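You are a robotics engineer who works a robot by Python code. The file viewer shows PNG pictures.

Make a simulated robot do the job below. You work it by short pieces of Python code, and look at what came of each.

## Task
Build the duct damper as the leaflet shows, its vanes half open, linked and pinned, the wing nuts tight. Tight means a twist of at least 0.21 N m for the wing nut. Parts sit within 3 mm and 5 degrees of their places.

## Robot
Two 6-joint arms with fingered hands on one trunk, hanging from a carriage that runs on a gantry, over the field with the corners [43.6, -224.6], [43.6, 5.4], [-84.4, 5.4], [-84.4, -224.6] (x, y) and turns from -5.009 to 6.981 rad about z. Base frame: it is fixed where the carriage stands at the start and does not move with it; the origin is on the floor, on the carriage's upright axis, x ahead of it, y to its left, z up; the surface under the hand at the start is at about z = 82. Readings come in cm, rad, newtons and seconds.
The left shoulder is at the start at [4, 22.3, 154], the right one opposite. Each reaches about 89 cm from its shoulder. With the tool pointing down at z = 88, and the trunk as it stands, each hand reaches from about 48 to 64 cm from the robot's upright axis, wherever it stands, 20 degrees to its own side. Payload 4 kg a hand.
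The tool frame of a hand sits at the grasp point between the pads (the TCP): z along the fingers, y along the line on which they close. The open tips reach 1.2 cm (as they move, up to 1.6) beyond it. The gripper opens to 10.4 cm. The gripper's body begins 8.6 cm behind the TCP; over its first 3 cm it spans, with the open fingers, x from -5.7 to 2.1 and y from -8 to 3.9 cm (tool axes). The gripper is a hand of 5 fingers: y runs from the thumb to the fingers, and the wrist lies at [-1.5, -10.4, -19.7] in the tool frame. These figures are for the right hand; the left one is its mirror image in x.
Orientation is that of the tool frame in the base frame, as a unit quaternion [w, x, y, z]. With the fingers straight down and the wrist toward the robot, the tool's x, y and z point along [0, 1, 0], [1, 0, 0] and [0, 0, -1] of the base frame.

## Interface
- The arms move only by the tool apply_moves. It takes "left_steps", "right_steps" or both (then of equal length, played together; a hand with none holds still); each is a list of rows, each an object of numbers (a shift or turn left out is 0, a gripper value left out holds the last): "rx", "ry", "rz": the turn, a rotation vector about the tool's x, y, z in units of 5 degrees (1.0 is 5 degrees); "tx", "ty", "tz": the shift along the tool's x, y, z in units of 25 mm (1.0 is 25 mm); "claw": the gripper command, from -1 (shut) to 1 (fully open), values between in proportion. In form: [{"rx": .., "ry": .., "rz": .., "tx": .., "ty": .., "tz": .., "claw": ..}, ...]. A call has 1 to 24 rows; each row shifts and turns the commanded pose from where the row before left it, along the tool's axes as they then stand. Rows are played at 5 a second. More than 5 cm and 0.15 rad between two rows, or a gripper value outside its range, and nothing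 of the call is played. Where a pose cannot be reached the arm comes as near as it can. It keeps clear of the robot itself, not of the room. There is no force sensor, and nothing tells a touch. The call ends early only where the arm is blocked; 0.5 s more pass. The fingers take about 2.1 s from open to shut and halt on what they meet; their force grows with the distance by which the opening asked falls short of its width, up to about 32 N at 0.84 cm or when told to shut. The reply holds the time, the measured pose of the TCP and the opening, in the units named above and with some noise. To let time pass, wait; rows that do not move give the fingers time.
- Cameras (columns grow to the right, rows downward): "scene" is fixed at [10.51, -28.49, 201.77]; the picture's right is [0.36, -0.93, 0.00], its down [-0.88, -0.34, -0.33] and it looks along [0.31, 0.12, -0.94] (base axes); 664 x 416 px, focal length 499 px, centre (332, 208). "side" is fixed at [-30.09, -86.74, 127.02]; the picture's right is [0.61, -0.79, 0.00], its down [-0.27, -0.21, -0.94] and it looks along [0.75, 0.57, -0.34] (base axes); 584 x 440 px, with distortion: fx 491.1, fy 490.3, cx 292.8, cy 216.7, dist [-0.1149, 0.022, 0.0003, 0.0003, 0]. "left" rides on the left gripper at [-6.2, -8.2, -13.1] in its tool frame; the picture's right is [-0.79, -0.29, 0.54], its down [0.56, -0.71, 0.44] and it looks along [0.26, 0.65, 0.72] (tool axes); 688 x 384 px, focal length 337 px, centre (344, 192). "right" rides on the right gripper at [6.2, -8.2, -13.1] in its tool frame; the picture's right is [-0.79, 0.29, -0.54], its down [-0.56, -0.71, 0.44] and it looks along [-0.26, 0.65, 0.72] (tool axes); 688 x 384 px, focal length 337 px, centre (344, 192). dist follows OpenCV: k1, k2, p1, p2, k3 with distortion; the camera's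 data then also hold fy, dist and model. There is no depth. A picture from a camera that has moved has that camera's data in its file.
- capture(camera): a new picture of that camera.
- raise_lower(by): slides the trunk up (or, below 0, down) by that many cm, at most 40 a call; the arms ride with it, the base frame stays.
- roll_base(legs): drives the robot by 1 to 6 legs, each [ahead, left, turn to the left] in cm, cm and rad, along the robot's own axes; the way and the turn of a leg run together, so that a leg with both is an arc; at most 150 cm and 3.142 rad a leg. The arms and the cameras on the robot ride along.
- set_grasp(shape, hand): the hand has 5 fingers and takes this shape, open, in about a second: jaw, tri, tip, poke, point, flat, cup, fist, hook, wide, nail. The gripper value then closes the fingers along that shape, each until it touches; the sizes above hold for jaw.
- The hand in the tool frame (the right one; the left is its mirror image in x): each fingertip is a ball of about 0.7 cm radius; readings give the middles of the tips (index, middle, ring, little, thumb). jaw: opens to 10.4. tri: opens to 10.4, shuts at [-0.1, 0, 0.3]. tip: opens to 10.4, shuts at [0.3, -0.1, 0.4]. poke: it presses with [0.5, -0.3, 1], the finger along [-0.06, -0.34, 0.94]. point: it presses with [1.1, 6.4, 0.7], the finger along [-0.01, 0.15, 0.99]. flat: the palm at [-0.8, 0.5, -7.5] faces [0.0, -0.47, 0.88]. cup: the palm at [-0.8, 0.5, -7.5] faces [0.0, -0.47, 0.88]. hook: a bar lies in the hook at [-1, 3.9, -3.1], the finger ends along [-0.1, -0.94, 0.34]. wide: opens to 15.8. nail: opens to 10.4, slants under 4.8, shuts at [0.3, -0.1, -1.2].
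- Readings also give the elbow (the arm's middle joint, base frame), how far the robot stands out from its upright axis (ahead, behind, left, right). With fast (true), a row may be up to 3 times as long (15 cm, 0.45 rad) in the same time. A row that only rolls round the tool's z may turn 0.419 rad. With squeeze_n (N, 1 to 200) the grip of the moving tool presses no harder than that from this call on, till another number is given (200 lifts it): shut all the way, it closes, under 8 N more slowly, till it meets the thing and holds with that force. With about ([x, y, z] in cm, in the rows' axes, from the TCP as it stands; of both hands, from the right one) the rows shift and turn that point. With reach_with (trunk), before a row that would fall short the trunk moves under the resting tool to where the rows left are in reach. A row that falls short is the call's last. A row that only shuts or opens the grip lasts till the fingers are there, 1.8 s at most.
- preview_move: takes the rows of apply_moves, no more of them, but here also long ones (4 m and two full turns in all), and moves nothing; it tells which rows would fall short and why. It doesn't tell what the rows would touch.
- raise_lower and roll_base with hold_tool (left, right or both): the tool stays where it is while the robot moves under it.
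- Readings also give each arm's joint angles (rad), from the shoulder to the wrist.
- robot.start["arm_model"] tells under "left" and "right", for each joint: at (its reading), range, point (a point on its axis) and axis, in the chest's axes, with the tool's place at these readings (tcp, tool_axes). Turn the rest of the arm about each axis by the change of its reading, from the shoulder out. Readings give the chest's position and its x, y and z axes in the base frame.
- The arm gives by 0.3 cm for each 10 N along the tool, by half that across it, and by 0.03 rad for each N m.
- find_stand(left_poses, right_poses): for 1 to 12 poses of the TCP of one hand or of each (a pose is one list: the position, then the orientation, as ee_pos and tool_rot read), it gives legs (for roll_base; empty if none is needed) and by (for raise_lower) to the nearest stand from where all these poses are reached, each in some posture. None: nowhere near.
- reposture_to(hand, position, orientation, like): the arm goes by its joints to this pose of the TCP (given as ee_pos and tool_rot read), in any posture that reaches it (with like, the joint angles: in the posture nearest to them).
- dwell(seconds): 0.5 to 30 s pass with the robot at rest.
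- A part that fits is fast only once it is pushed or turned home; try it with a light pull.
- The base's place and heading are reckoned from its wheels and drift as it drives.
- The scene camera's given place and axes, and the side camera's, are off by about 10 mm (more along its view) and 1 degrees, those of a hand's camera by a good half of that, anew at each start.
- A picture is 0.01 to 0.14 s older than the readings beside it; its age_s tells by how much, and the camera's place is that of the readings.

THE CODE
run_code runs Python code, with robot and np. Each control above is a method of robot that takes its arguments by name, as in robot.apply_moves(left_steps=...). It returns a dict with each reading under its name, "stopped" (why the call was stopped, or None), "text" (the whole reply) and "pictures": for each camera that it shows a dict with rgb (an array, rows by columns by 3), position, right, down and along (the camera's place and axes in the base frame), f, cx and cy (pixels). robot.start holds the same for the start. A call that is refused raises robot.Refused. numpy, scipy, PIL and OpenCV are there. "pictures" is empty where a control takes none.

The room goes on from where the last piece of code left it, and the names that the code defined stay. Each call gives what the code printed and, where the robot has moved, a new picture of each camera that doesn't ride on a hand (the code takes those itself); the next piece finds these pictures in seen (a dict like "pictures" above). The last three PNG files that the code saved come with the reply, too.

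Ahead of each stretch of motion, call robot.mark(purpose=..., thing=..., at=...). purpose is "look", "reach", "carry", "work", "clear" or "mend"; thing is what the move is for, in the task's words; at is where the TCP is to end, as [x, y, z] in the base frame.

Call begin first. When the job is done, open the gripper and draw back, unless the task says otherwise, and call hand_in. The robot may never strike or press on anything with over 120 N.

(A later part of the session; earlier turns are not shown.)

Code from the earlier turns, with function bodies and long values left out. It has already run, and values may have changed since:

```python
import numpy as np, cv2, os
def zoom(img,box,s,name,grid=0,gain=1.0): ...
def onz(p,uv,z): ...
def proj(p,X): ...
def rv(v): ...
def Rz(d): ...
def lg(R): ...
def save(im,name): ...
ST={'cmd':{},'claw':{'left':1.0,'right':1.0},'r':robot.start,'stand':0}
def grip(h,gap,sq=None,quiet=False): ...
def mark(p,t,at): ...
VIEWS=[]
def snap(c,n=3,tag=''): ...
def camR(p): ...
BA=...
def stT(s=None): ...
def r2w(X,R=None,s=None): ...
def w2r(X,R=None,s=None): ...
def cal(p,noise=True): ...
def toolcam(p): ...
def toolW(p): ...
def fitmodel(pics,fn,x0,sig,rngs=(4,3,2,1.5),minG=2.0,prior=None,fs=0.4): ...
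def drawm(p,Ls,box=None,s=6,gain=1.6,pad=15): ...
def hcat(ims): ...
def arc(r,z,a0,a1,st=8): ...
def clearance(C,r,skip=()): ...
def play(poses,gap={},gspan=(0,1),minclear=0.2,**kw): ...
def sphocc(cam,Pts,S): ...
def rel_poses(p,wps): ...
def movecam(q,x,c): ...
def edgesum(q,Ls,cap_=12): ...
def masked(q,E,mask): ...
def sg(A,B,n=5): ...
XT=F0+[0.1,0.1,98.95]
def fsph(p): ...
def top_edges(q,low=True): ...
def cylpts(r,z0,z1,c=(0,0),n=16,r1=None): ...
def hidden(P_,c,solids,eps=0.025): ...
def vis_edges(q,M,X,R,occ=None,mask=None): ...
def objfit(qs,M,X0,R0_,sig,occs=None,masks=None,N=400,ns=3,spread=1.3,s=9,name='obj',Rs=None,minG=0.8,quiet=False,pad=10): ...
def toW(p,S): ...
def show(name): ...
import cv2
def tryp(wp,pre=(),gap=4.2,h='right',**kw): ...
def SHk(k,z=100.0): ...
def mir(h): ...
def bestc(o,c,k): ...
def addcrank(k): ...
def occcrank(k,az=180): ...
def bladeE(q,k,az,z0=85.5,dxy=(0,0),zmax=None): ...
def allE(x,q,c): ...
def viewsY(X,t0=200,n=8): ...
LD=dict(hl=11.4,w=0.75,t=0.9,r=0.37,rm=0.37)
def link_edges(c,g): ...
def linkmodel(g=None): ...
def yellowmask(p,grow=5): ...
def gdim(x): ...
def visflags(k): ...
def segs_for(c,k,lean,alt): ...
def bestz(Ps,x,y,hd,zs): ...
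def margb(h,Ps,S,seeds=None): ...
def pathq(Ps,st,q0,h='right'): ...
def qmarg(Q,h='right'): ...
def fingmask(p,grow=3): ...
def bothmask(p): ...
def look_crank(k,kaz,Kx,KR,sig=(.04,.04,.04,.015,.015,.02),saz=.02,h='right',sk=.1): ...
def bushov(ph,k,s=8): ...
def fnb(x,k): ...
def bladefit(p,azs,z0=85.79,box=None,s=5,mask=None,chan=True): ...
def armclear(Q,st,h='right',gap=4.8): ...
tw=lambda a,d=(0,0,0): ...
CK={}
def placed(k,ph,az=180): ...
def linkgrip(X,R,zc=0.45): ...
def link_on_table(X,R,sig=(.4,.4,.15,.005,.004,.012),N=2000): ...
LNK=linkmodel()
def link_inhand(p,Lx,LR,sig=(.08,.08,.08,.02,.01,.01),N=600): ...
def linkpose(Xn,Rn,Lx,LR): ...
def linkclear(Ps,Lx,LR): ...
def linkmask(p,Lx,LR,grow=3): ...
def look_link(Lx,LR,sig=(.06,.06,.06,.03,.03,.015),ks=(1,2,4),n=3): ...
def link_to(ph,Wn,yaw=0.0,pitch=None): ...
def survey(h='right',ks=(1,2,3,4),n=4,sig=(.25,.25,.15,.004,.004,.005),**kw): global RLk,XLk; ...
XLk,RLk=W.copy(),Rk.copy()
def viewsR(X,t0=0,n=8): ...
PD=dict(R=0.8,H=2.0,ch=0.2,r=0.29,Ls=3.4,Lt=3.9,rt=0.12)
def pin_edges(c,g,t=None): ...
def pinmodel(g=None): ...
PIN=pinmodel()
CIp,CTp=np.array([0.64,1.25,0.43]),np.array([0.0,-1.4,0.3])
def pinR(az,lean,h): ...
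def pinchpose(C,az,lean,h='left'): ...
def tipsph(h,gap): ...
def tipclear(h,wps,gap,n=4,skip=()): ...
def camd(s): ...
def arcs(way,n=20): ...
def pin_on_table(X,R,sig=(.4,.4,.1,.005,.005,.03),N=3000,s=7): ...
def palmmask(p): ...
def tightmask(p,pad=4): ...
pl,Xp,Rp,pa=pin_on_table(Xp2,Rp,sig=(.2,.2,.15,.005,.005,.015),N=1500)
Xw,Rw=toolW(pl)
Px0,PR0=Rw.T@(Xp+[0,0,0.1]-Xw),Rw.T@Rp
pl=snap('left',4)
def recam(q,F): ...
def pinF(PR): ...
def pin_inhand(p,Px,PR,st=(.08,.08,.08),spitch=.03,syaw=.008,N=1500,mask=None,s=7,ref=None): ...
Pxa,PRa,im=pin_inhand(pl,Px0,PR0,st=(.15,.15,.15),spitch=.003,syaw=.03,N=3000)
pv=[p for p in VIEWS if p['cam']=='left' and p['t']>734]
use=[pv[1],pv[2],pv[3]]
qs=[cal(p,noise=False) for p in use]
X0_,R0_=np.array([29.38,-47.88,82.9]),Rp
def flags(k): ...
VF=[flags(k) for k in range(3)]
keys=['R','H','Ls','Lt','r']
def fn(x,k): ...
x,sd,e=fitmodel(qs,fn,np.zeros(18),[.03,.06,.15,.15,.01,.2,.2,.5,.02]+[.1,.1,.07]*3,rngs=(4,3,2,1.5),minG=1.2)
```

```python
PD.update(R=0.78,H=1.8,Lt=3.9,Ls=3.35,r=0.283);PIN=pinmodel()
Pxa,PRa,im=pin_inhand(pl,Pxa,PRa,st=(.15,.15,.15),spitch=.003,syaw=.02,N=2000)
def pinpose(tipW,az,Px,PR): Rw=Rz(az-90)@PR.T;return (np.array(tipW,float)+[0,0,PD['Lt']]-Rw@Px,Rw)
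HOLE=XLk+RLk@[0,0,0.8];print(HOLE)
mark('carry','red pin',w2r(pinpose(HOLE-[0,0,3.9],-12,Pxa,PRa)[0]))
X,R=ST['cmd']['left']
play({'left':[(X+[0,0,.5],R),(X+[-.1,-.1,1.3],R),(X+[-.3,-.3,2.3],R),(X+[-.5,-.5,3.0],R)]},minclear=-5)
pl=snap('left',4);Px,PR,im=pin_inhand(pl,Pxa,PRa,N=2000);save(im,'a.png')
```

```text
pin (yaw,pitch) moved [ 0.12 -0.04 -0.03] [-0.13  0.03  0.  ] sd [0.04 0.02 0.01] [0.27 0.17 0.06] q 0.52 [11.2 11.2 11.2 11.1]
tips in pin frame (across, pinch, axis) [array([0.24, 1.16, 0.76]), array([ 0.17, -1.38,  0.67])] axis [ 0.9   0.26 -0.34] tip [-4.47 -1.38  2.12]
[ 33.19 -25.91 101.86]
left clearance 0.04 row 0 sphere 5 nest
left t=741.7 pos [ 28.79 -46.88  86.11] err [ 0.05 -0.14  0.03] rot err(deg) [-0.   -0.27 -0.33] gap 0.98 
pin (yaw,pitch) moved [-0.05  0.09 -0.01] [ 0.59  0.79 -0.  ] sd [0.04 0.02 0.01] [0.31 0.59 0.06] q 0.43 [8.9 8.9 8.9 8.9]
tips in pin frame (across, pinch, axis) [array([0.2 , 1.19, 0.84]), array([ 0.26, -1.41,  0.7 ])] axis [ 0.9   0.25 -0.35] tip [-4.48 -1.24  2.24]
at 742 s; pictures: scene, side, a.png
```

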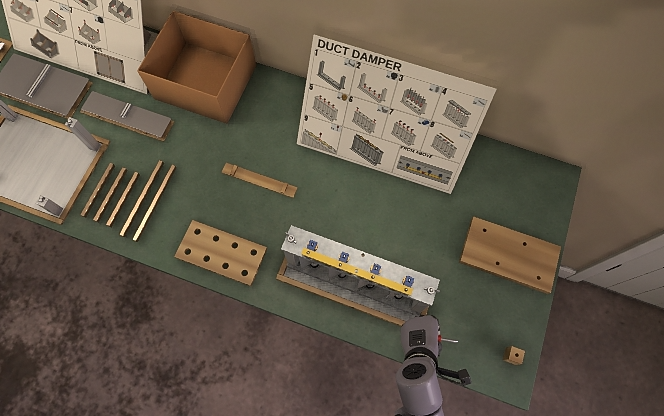

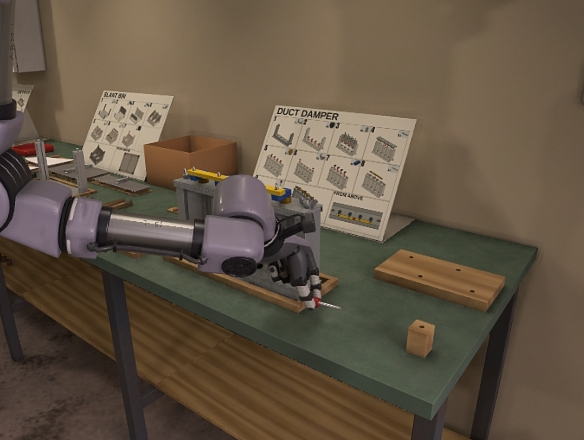

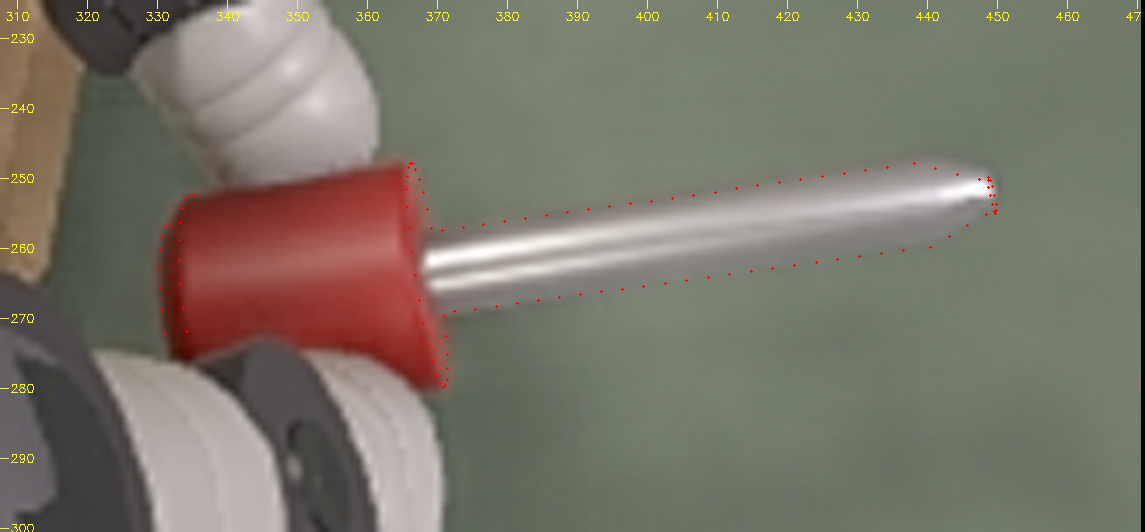

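```python
T=pinpose(HOLE+[0,0,1.6],-12,Px,PR);X0,R0w=r2w(*ST['cmd']['left'])
a_=lg(T[1]@R0w.T);Rat=lambda t:rv(a_*t)@R0w
wp=[(X0+[-1.8,-0.3,5],Rat(0.12)),(np.array([25.5,-43,100]),Rat(0.45)),(np.array([27.5,-32,108]),Rat(0.85)),(T[0]+[-1.2,-0.6,0.7],Rat(0.98)),T]
P,Q=tryp([w2r(*w) for w in wp],gap=1.2,h='left',w=0.11,v=3.0)
Pw=[r2w(*p) for p in P];print(tipclear('left',[(X0,R0w)]+Pw,1.2,4))
pts=np.array([[0,0,z] for z in np.linspace(-3.9,0,8)])@PR.T+Px;C=np.array([pts@R.T+X for X,R in Pw]);D,names=clearance(C,np.full(8,0.3));i=np.unravel_index(D.argmin(),D.shape);print(D[i],i,names[i[2]]);print(np.degrees(Q[::3]).round(0))
```

```text
left max err 0.00 margins [0.78 0.22 0.48 1.64 0.49 1.52] min|q5| 0.98 max dq 0.13 end [-0.37  0.34  0.    1.9  -1.13 -1.51  0.48]
17 rows
left clearance 1.98 row 0 sphere 21 chan
[(21, 1.76, 'postR'), (3, 1.81, 'postR'), (6, 1.9, 'postR'), (7, 1.95, 'postR')]
1.206238296708716 (np.int64(16), np.int64(0), np.int64(41)) link
[[-19.   2.   0. 100. -31. -56.  85.]
 [-17.  -5.   0. 110. -44. -72.  66.]
 [-15. -10.   0. 113. -58. -79.  49.]
 [-16.  -5.   0. 115. -65. -83.  37.]
 [-20.   3.   0. 116. -70. -85.  27.]
 [-21.  18.   0. 111. -65. -87.  27.]]
at 742 s; pictures: none, as the robot has not moved
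```

```python
play({'left':P},minclear=1.0)
pl=snap('left',4);Px,PR,im=pin_inhand(pl,Px,PR,N=2000);save(im,'a.png');q=cal(pl)
E=[L@RLk.T+XLk for L in link_edges(None,LD)]
save(drawm(q,top_edges(q)+E,(300,0,688,384),3,1.2),'b.png');save(zoom(pl['rgb'],(300,0,688,384),3,None,10,1.2),'c.png')
```

```text
left t=745.6 pos [ 33.01 -26.68 108.43] err [-0.1  -0.31 -0.16] rot err(deg) [ 0.16 -0.24 -0.15] gap 1.05 
pin (yaw,pitch) moved [-0.04 -0.03  0.  ] [ 0.73 -0.36  0.  ] sd [0.04 0.02 0.01] [0.3  0.61 0.06] q 0.78 [10.5 10.5 10.5 10.5]
tips in pin frame (across, pinch, axis) [array([0.27, 1.12, 0.75]), array([ 0.3 , -1.38,  0.71])] axis [ 0.91  0.24 -0.35] tip [-4.48 -1.21  2.26]
at 746 s; pictures: scene, side, a.png, b.png, c.png
```

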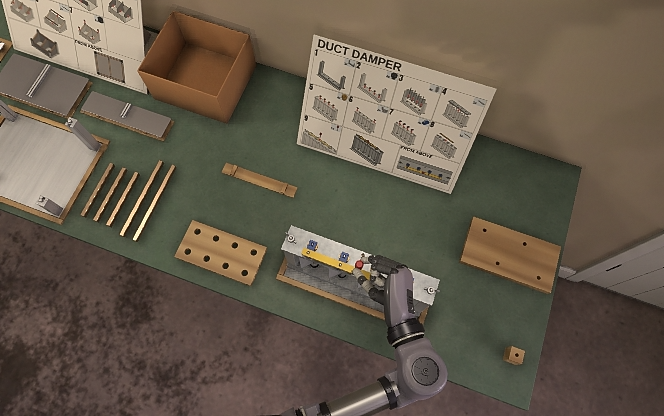

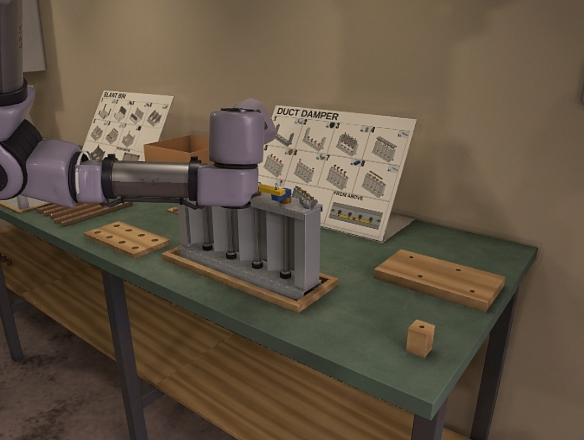

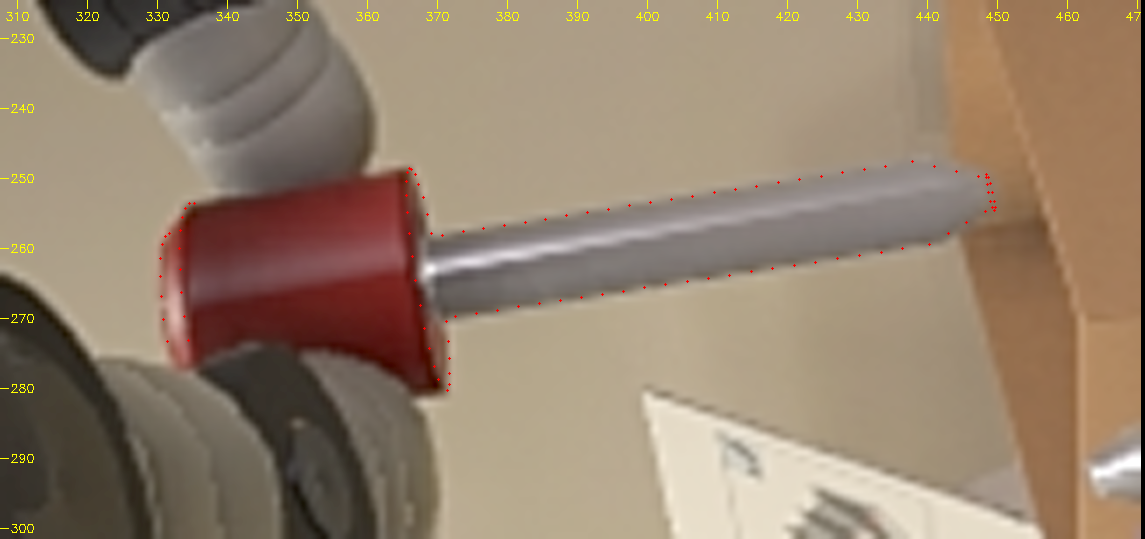

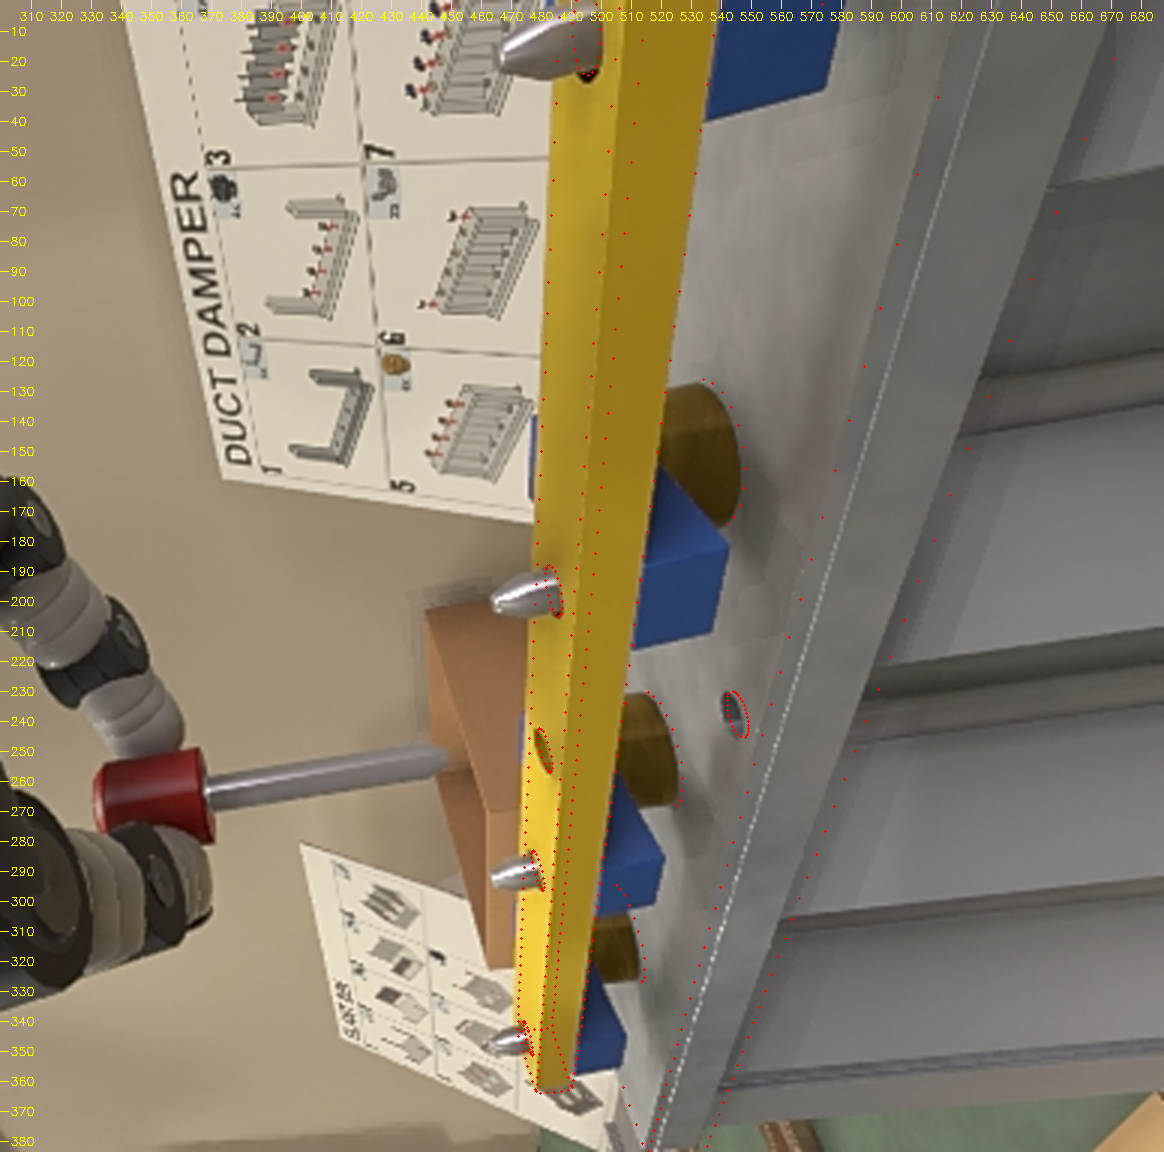

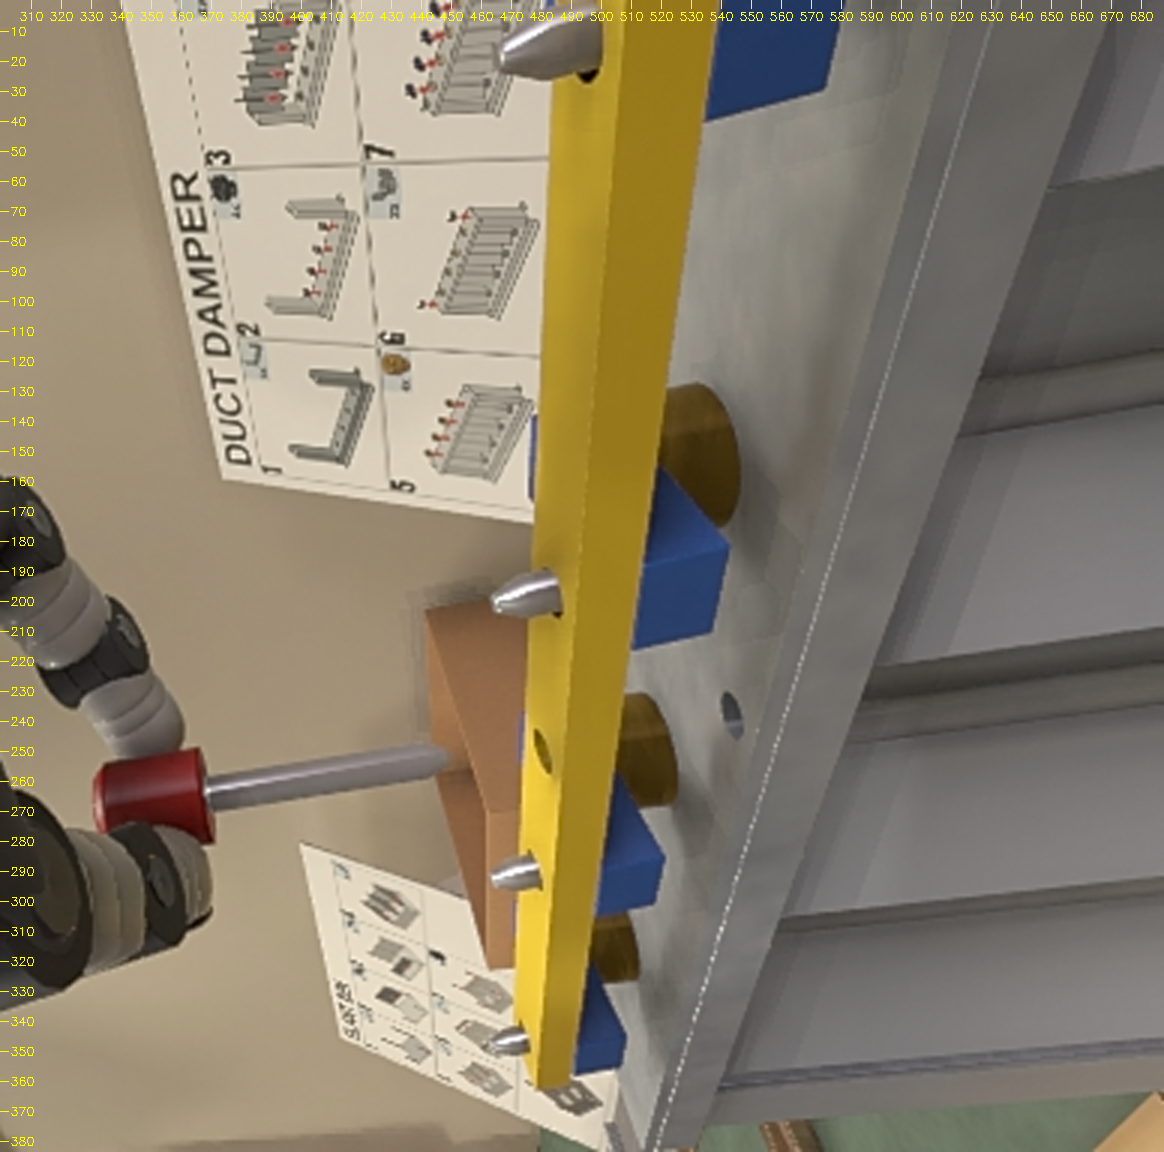

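```python
def pinmask(p,Px,PR,grow=3):
    tc=toolcam(p);m=np.zeros(p['rgb'].shape[:2],np.uint8)
    for P_ in(cylpts(0.79,0,1.8),cylpts(0.3,-3.9,0)):
        cv2.fillConvexPoly(m,cv2.convexHull(proj(tc,P_@PR.T+Px).round().astype(np.int32)),1)
    return cv2.dilate(m,np.ones((2*grow+1,2*grow+1),np.uint8))>0
def look_pin(Px,PR,spitch=.012,syaw=.008,fitpin=True,n=4,mask=None):
    pl=snap('left',n);im=None
    if fitpin: Px,PR,im=pin_inhand(pl,Px,PR,st=(.04,.05,.05),spitch=spitch,syaw=syaw,N=800,mask=mask,s=5)
    q=cal(pl);pm=pinmask(pl,Px,PR)|fingmask(pl,3);c=q['position'].copy()
    pins=np.array([np.r_[XLk+RLk@[x,0,z],0.34] for x in(-10.5,-3.5,3.5,10.5) for z in(0.85,1.1,1.35)])
    EL=[L@RLk.T+XLk for L in vis_edges(q,LNK,XLk,RLk,pins,pm)]
    EP=[]
    for x in(-10.5,-3.5,3.5,10.5): pass
    hole=[arc(0.36,98.95,0,350,20)+[XT[0]-2.1,XT[1],0]]
    EB_=[]
    for k in(2,3):
        v=c-SHk(k);av=np.degrees(np.arctan2(v[1],v[0]));EB_.append(arc(1.08,98.95,av-10,av+80,10)+SHk(k,0))
    EC=masked(q,hole+EB_,pm)
    def fn(x,k):
        nud=lambda L:(L-c-x[:3])@rv(x[3:6])+c
        return [nud((L-XLk)@rv([0,x[9],x[10]]).T+XLk+x[6:9]) for L in EL]+[nud(L) for L in EC]
    sig=np.array([.2,.2,.15,.004,.004,.005,.06,.05,.03,.03,.004]);rs=np.random.RandomState(0);res=[]
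    for i in range(6):
        x,sd,e=fitmodel([q],fn,rs.randn(11)*sig*0.6*(i>0),sig,rngs=(4,3,2,1.5),minG=1.2,prior=np.zeros(11));res.append((edgesum(q,fn(x,0))-0.03*np.sum((x/sig)**2),x,sd,e))
    _,x,sd,e=max(res,key=lambda r:r[0]);print('cam nudge',x[:3],np.degrees(x[3:6]),'sd',sd[:3],'link shift',x[6:9],np.degrees(x[9:]),'rms %.2f'%e)
    im2=drawm(q,fn(x,0),(400,0,600,384),4,1.2);q2=movecam(q,x[:6],c);q0=cal(pl,noise=False);A,_=stT(pl['stand']);BA['view'][pl['id']]=np.r_[A.T@(q2['position']-q0['position']),A.T@lg(camR(q2)@camR(q0).T)]
    H=(HOLE-XLk)@rv([0,x[9],x[10]]).T+XLk+x[6:9];Xw,Rw=toolW(pl);O=Xw+Rw@Px;a=Rw@PR[:,2];tip=O-a*PD['Lt']
    v=(H-c)[:2];v/=np.linalg.norm(v);Tp=np.array([XT[0]-2.1,XT[1],98.95])
    print('tip - hole',(tip-H).round(2),'(along view %.2f, across %.2f)'%((tip-H)[:2]@v,np.cross(v,(tip-H)[:2])),'axis',a.round(3),'| axis at link top - hole',(O+a*(H[2]-O[2])/a[2]-H)[:2].round(2),'at channel - hole',(O+a*(98.95-O[2])/a[2]-Tp)[:2].round(2),'head above link %.2f'%(O[2]-H[2]))
    save(im2,'b.png')
    if im is not None: save(im,'a.png')
    return pl,Px,PR,H,O,a
pl,Px,PR,H,O,a=look_pin(Px,PR)
ps=snap('scene',8);qs_=cal(ps);print(ps['rgb'].shape)
save(drawm(qs_,[L@RLk.T+XLk for L in link_edges(None,LD)]+[arc(0.78,0,0,350,20)+O+a*1.6],(295,235,420,305),10,1.2),'c.png')
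```

```text
pin (yaw,pitch) moved [-0.   -0.01 -0.  ] [ 0.3   0.19 -0.  ] sd [0.03 0.02 0.01] [0.26 0.45 0.06] q 0.77 [10.6 10.6 10.6 10.6]
tips in pin frame (across, pinch, axis) [array([0.27, 1.13, 0.74]), array([ 0.3 , -1.37,  0.72])] axis [ 0.91  0.23 -0.35] tip [-4.47 -1.2   2.27]
cam nudge [-0.06 -0.13  0.02] [-0.09  0.14  0.06] sd [0.06 0.05 0.04] link shift [ 0.03 -0.03 -0.01] [-4.03 -0.08] rms 0.23
tip - hole [-0.01 -0.21  1.46] (along view -0.18, across -0.12) axis [-0.02  0.    1.  ] | axis at link top - hole [ 0.01 -0.22] at channel - hole [-0.1  -0.22] head above link 5.36
(416, 664, 3)
at 746 s; pictures: b.png, a.png, c.png
```

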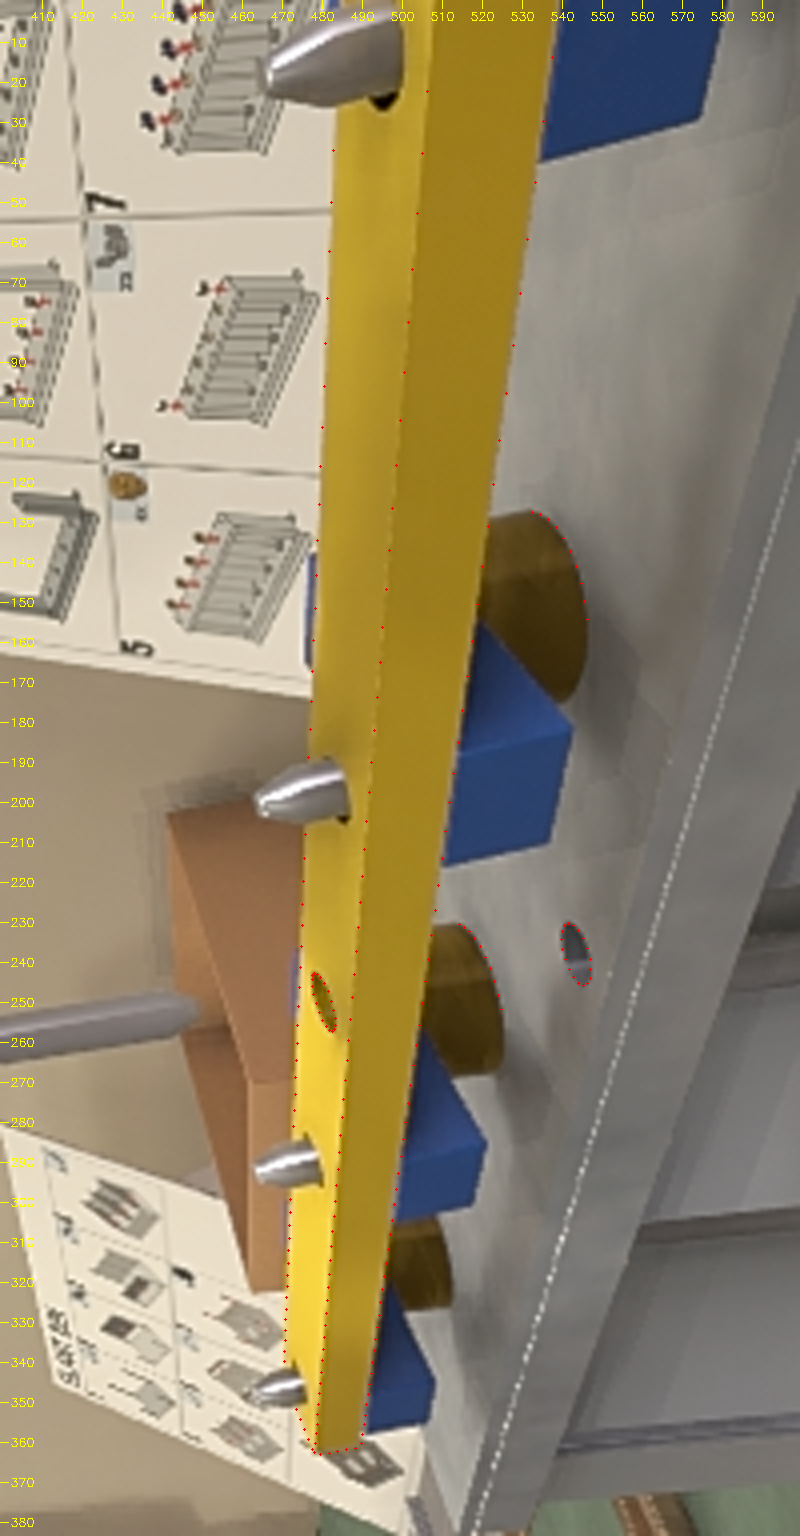

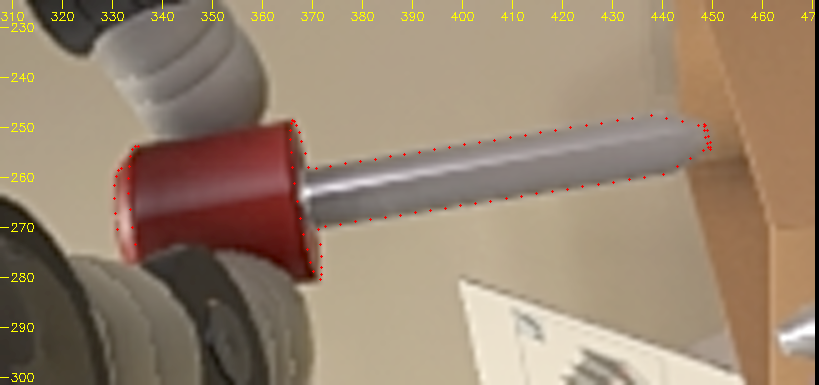

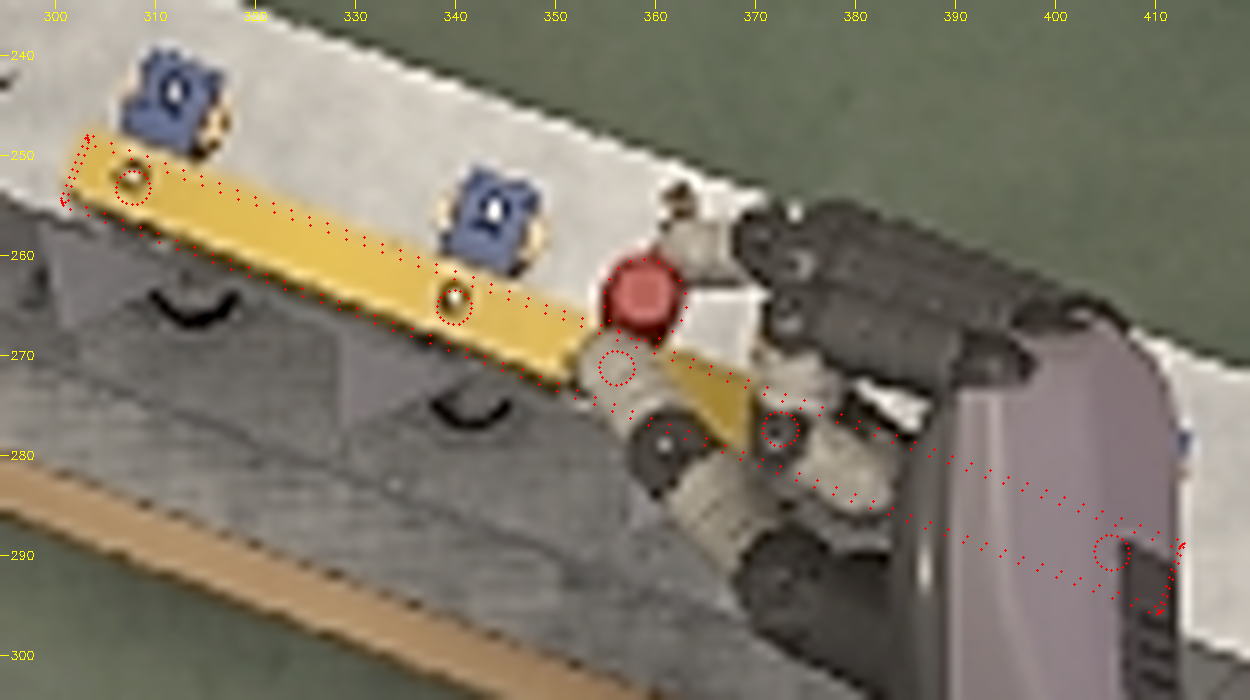

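```python
def scenecheck(O,a,H):
    ps=snap('scene',10);q=cal(ps);Xl=XLk+(H-HOLE)
    E=[sg([-11.6,s*0.71,0.8],[-1.6,s*0.71,0.8],24)@RLk.T+Xl for s in(1,-1)][:1]+[sg([-11.8,-.55,.8],[-11.8,.55,.8],5)@RLk.T+Xl]
    E=[sg([-9.2,0.71,0.8],[-4.8,0.71,0.8],14)@RLk.T+Xl,sg([-11.8,-.55,.8],[-11.8,.55,.8],6)@RLk.T+Xl]
    for k in(1,2):
        X,R=CK[k];E+=[sg([-.7,s*.795,1.07],[1.2,s*.795,1.07],8)@R.T+X for s in(1,-1)]+[sg([-.79,-.7,1.07],[-.79,.7,1.07],7)@R.T+X]
    E.append(arc(0.36,98.95,0,350,30)+[XT[0]+2.1,XT[1],0])
    x,sd,e=fitmodel([q],lambda x,k:[L+[x[0],x[1],0] for L in E],[0.1,0],[.3,.3],rngs=(1.5,1.2,1),minG=1.5)
    Hd=[arc(0.78,0,-110,110,12)+O+a*1.61]
    y,sd2,e2=fitmodel([q],lambda y,k:[L+[y[0],y[1],0] for L in Hd],x,[.3,.3],rngs=(1.5,1.2,1),minG=1.5)
    im=ps['rgb'].astype(float);u=proj(q,O+a*1.8+[x[0],x[1],0]);u0,v0=int(u[0])-7,int(u[1])-7;pa=im[v0:v0+15,u0:u0+15];w=np.clip(pa[...,0]-pa[...,1]-25,0,None);yy,xx=np.mgrid[:15,:15];cen=np.array([(w*xx).sum(),(w*yy).sum()])/w.sum()+[u0,v0]
    print('frame offset',x,sd,'| head rim - estimate',y-x,sd2,'| red centroid - estimate',(onz(q,cen,(O+a*1.7)[2])-(O+a*1.7)-[x[0],x[1],0]).round(2))
    save(drawm(q,[L+[x[0],x[1],0] for L in E]+[L+[y[0],y[1],0] for L in Hd],(295,235,380,285),14,1.2),'c.png')
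scenecheck(O,a,H)
```

```text
Traceback (most recent call last):
  File "code482", line 14, in <module>
    scenecheck(O,a,H)
    ~~~~~~~~~~^^^^^^^
  File "code482", line 12, in scenecheck
    print('frame offset',x,sd,'| head rim - estimate',y-x,sd2,'| red centroid - estimate',(onz(q,cen,(O+a*1.7)[2])-(O+a*1.7)-[x[0],x[1],0]).round(2))
                                                                                           ~~~^^^^^^^^^^^^^^^^^^^^
  File "code3", line 12, in onz
    o,d=ray(p,uv); return o+d*(z-o[2])/d[2]
        ~~~^^^^^^
TypeError: 'numpy.ndarray' object is not callable
at 746 s; pictures: none, as the robot has not moved
```

```python
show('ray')
def ray(p,uv):
    d=np.asarray(p['along'])+np.asarray(p['right'])*(uv[0]-p['cx'])/p['f']+np.asarray(p['down'])*(uv[1]-p['cy'])/p['f'];return np.asarray(p['position'],float),d/np.linalg.norm(d)
q=cal(VIEWS[-1]);print(onz(q,proj(q,np.array([33.,-26,108])),108))
scenecheck(O,a,H)
```

```text
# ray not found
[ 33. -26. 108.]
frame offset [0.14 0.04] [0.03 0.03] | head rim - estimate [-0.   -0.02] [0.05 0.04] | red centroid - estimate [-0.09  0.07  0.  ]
at 746 s; pictures: c.png
```

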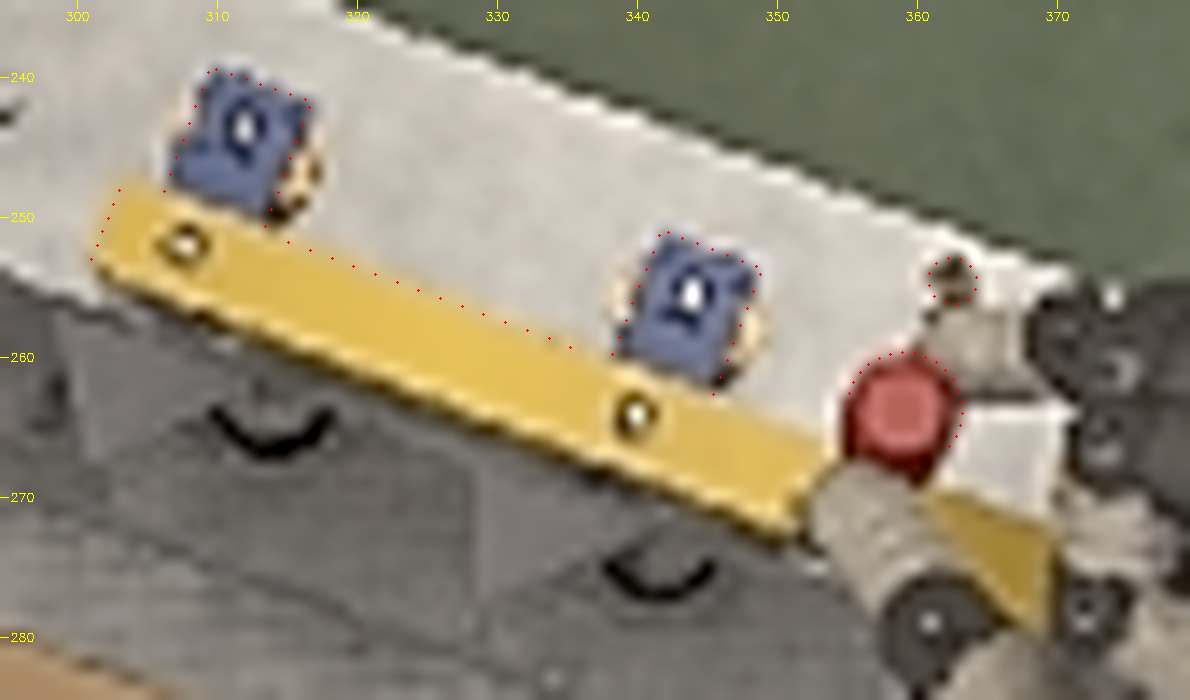

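```python
T=pinpose(H+[0.02,-0.02,0.3],-12,Px,PR)
play({'left':rel_poses(pl,[(T[0]+[0,0,0.55],T[1]),(T[0]+[0,0,0.15],T[1]),T])},minclear=-5)
pl,Px,PR,H,O,a=look_pin(Px,PR);save(zoom(pl['rgb'],(400,200,570,300),7,None,10,1.2),'c.png')
```

```text
left t=746.8 pos [ 33.18 -26.54 107.33] err [-0.05 -0.34 -0.1 ] rot err(deg) [ 0.08 -0.26 -0.24] gap 1.05 
pin (yaw,pitch) moved [ 0.02 -0.01 -0.01] [ 0.1   0.08 -0.  ] sd [0.03 0.02 0.01] [0.26 0.46 0.06] q 0.79 [11. 11. 11. 11.]
tips in pin frame (across, pinch, axis) [array([0.25, 1.15, 0.75]), array([ 0.28, -1.36,  0.73])] axis [ 0.91  0.23 -0.35] tip [-4.49 -1.21  2.26]
cam nudge [-0.01 -0.11  0.06] [-0.06  0.13  0.08] sd [0.06 0.05 0.04] link shift [ 0.02 -0.03 -0.01] [-3.8  -0.15] rms 0.26
tip - hole [ 0.   -0.1   0.33] (along view -0.07, across -0.06) axis [-0.  0.  1.] | axis at link top - hole [ 0.  -0.1] at channel - hole [-0.16 -0.09] head above link 4.23
at 747 s; pictures: scene, side, b.png, a.png, c.png
```

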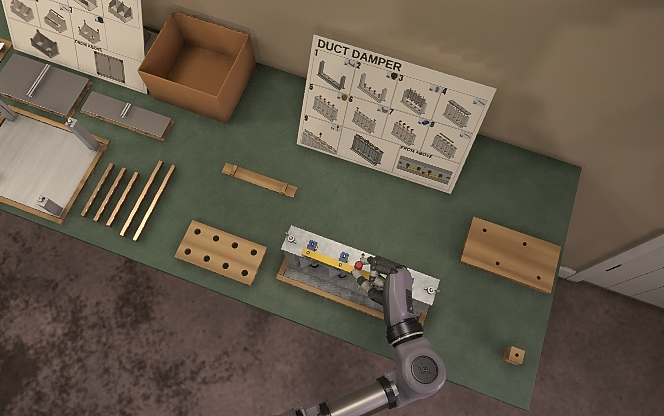

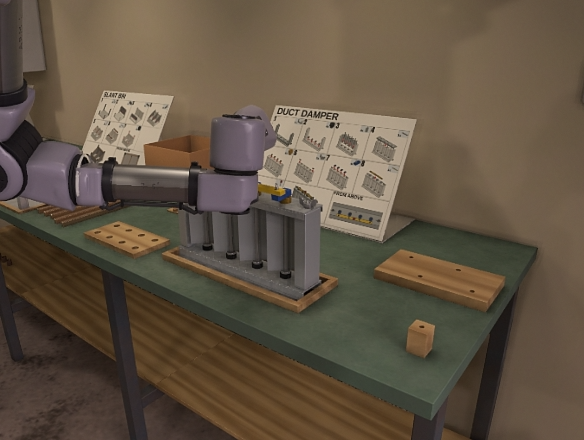

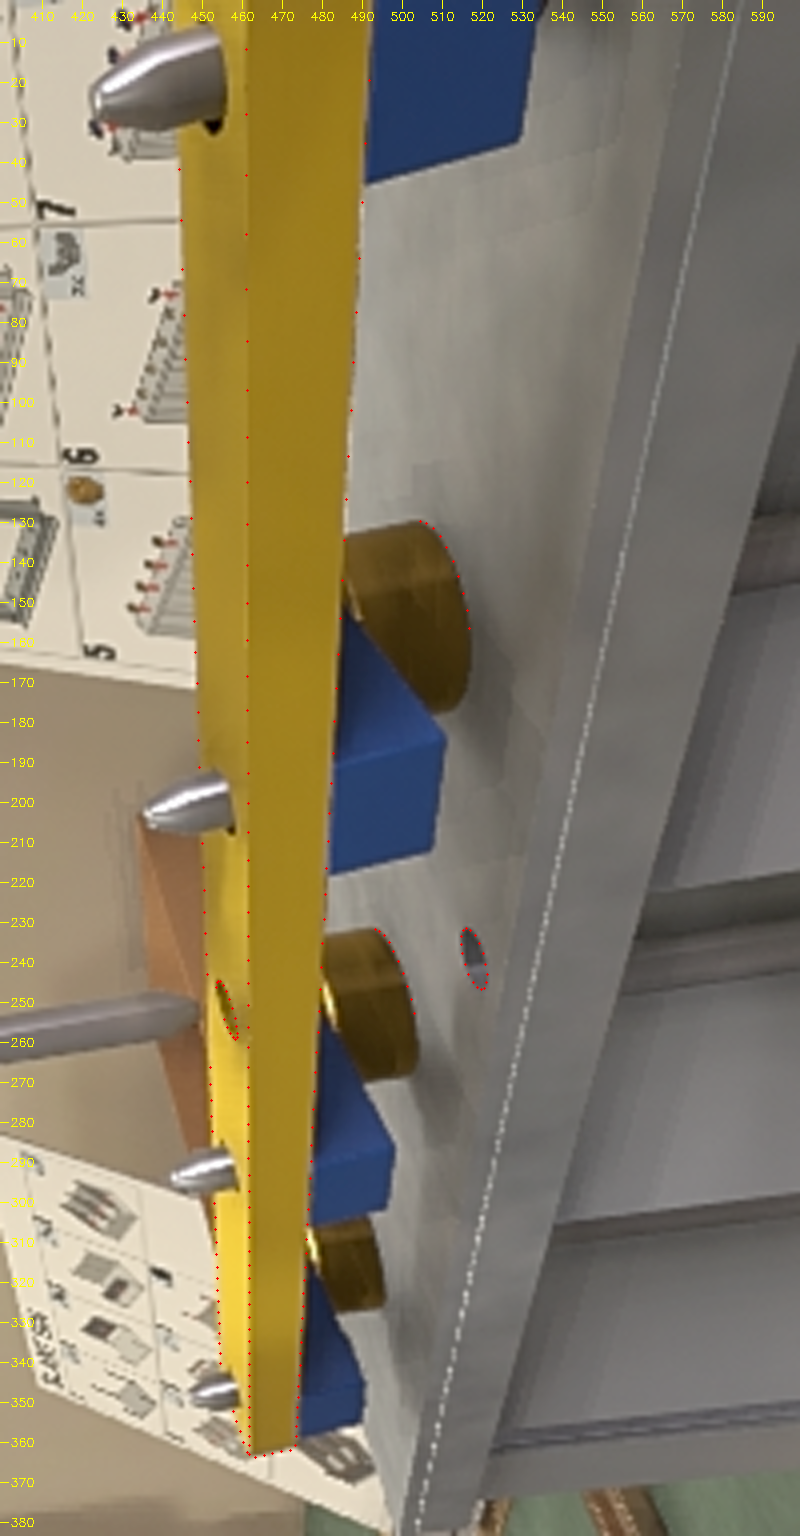

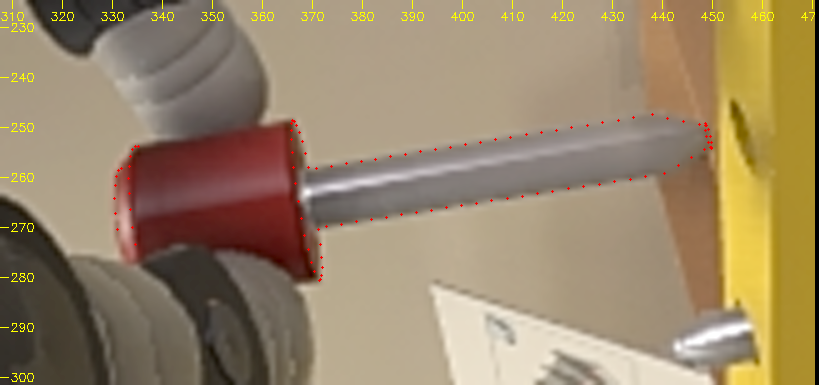

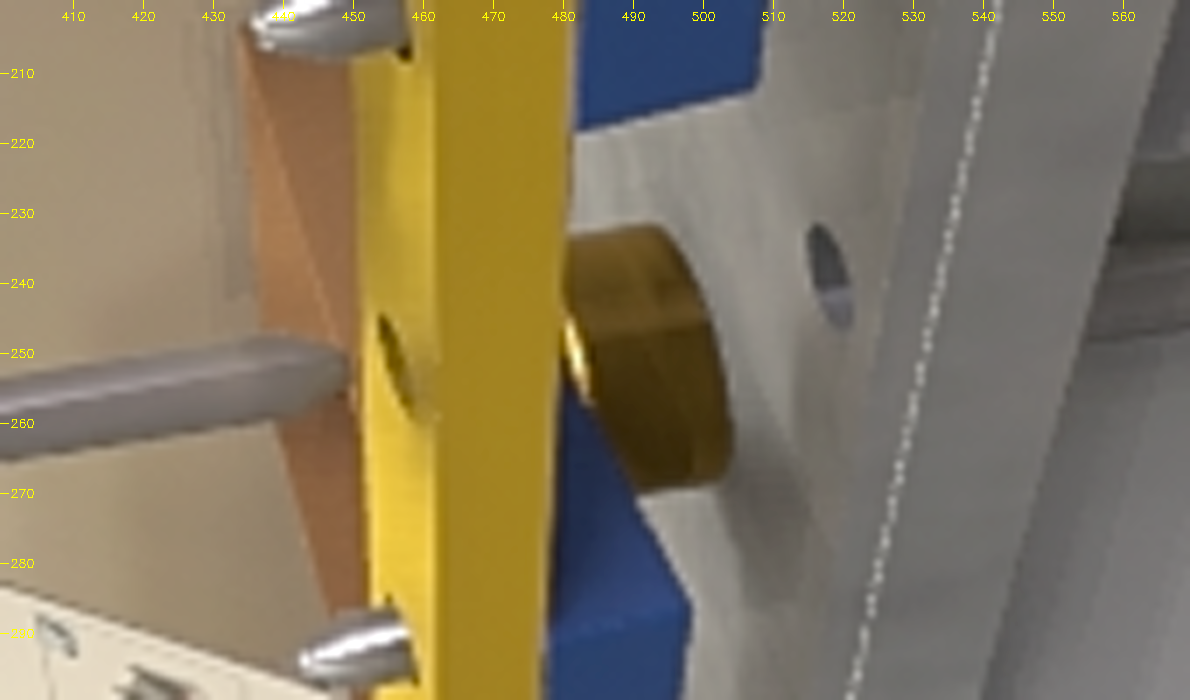

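```python
X,R=ST['cmd']['left'];X=X+[0.01,0.09,0]
play({'left':[(X-[0,0,.12],R),(X-[0,0,.35],R),(X-[0,0,.6],R),(X-[0,0,.9],R)]},minclear=-5)
def worldmask(p,pts,grow=2):
    m=np.zeros(p['rgb'].shape[:2],np.uint8);cv2.fillConvexPoly(m,cv2.convexHull(np.clip(proj(cal(p),pts),-2000,2000).round().astype(np.int32)),1);return cv2.dilate(m,np.ones((2*grow+1,2*grow+1),np.uint8))>0
LB=np.array([[x,y,z] for x in(-3,3) for y in(-.71,.71) for z in(0,.8)])@RLk.T+XLk
p_=snap('left',1);pl,Px,PR,H,O,a=look_pin(Px,PR,mask=worldmask(p_,LB));save(zoom(pl['rgb'],(400,200,570,300),7,None,10,1.2),'c.png')
```

```text
left t=748.0 pos [ 33.09 -26.43 106.43] err [-0.15 -0.32 -0.1 ] rot err(deg) [ 0.08 -0.26 -0.24] gap 1.05 
pin (yaw,pitch) moved [0.   0.01 0.01] [ 0.12  0.35 -0.  ] sd [0.03 0.02 0.01] [0.27 0.47 0.06] q 0.87 [11.6 11.6 11.6 11.6]
tips in pin frame (across, pinch, axis) [array([0.25, 1.14, 0.74]), array([ 0.28, -1.36,  0.73])] axis [ 0.91  0.23 -0.36] tip [-4.47 -1.19  2.29]
cam nudge [-0.15 -0.17  0.  ] [-0.06  0.09  0.17] sd [0.06 0.06 0.04] link shift [ 0.02 -0.01 -0.01] [-4.08 -0.1 ] rms 0.25
tip - hole [ 0.1   0.02 -0.51] (along view 0.07, across -0.07) axis [-0.01 -0.01  1.  ] | axis at link top - hole [0.1  0.01] at channel - hole [-0.06  0.06] head above link 3.39
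at 748 s; pictures: scene, side, b.png, a.png, c.png
```

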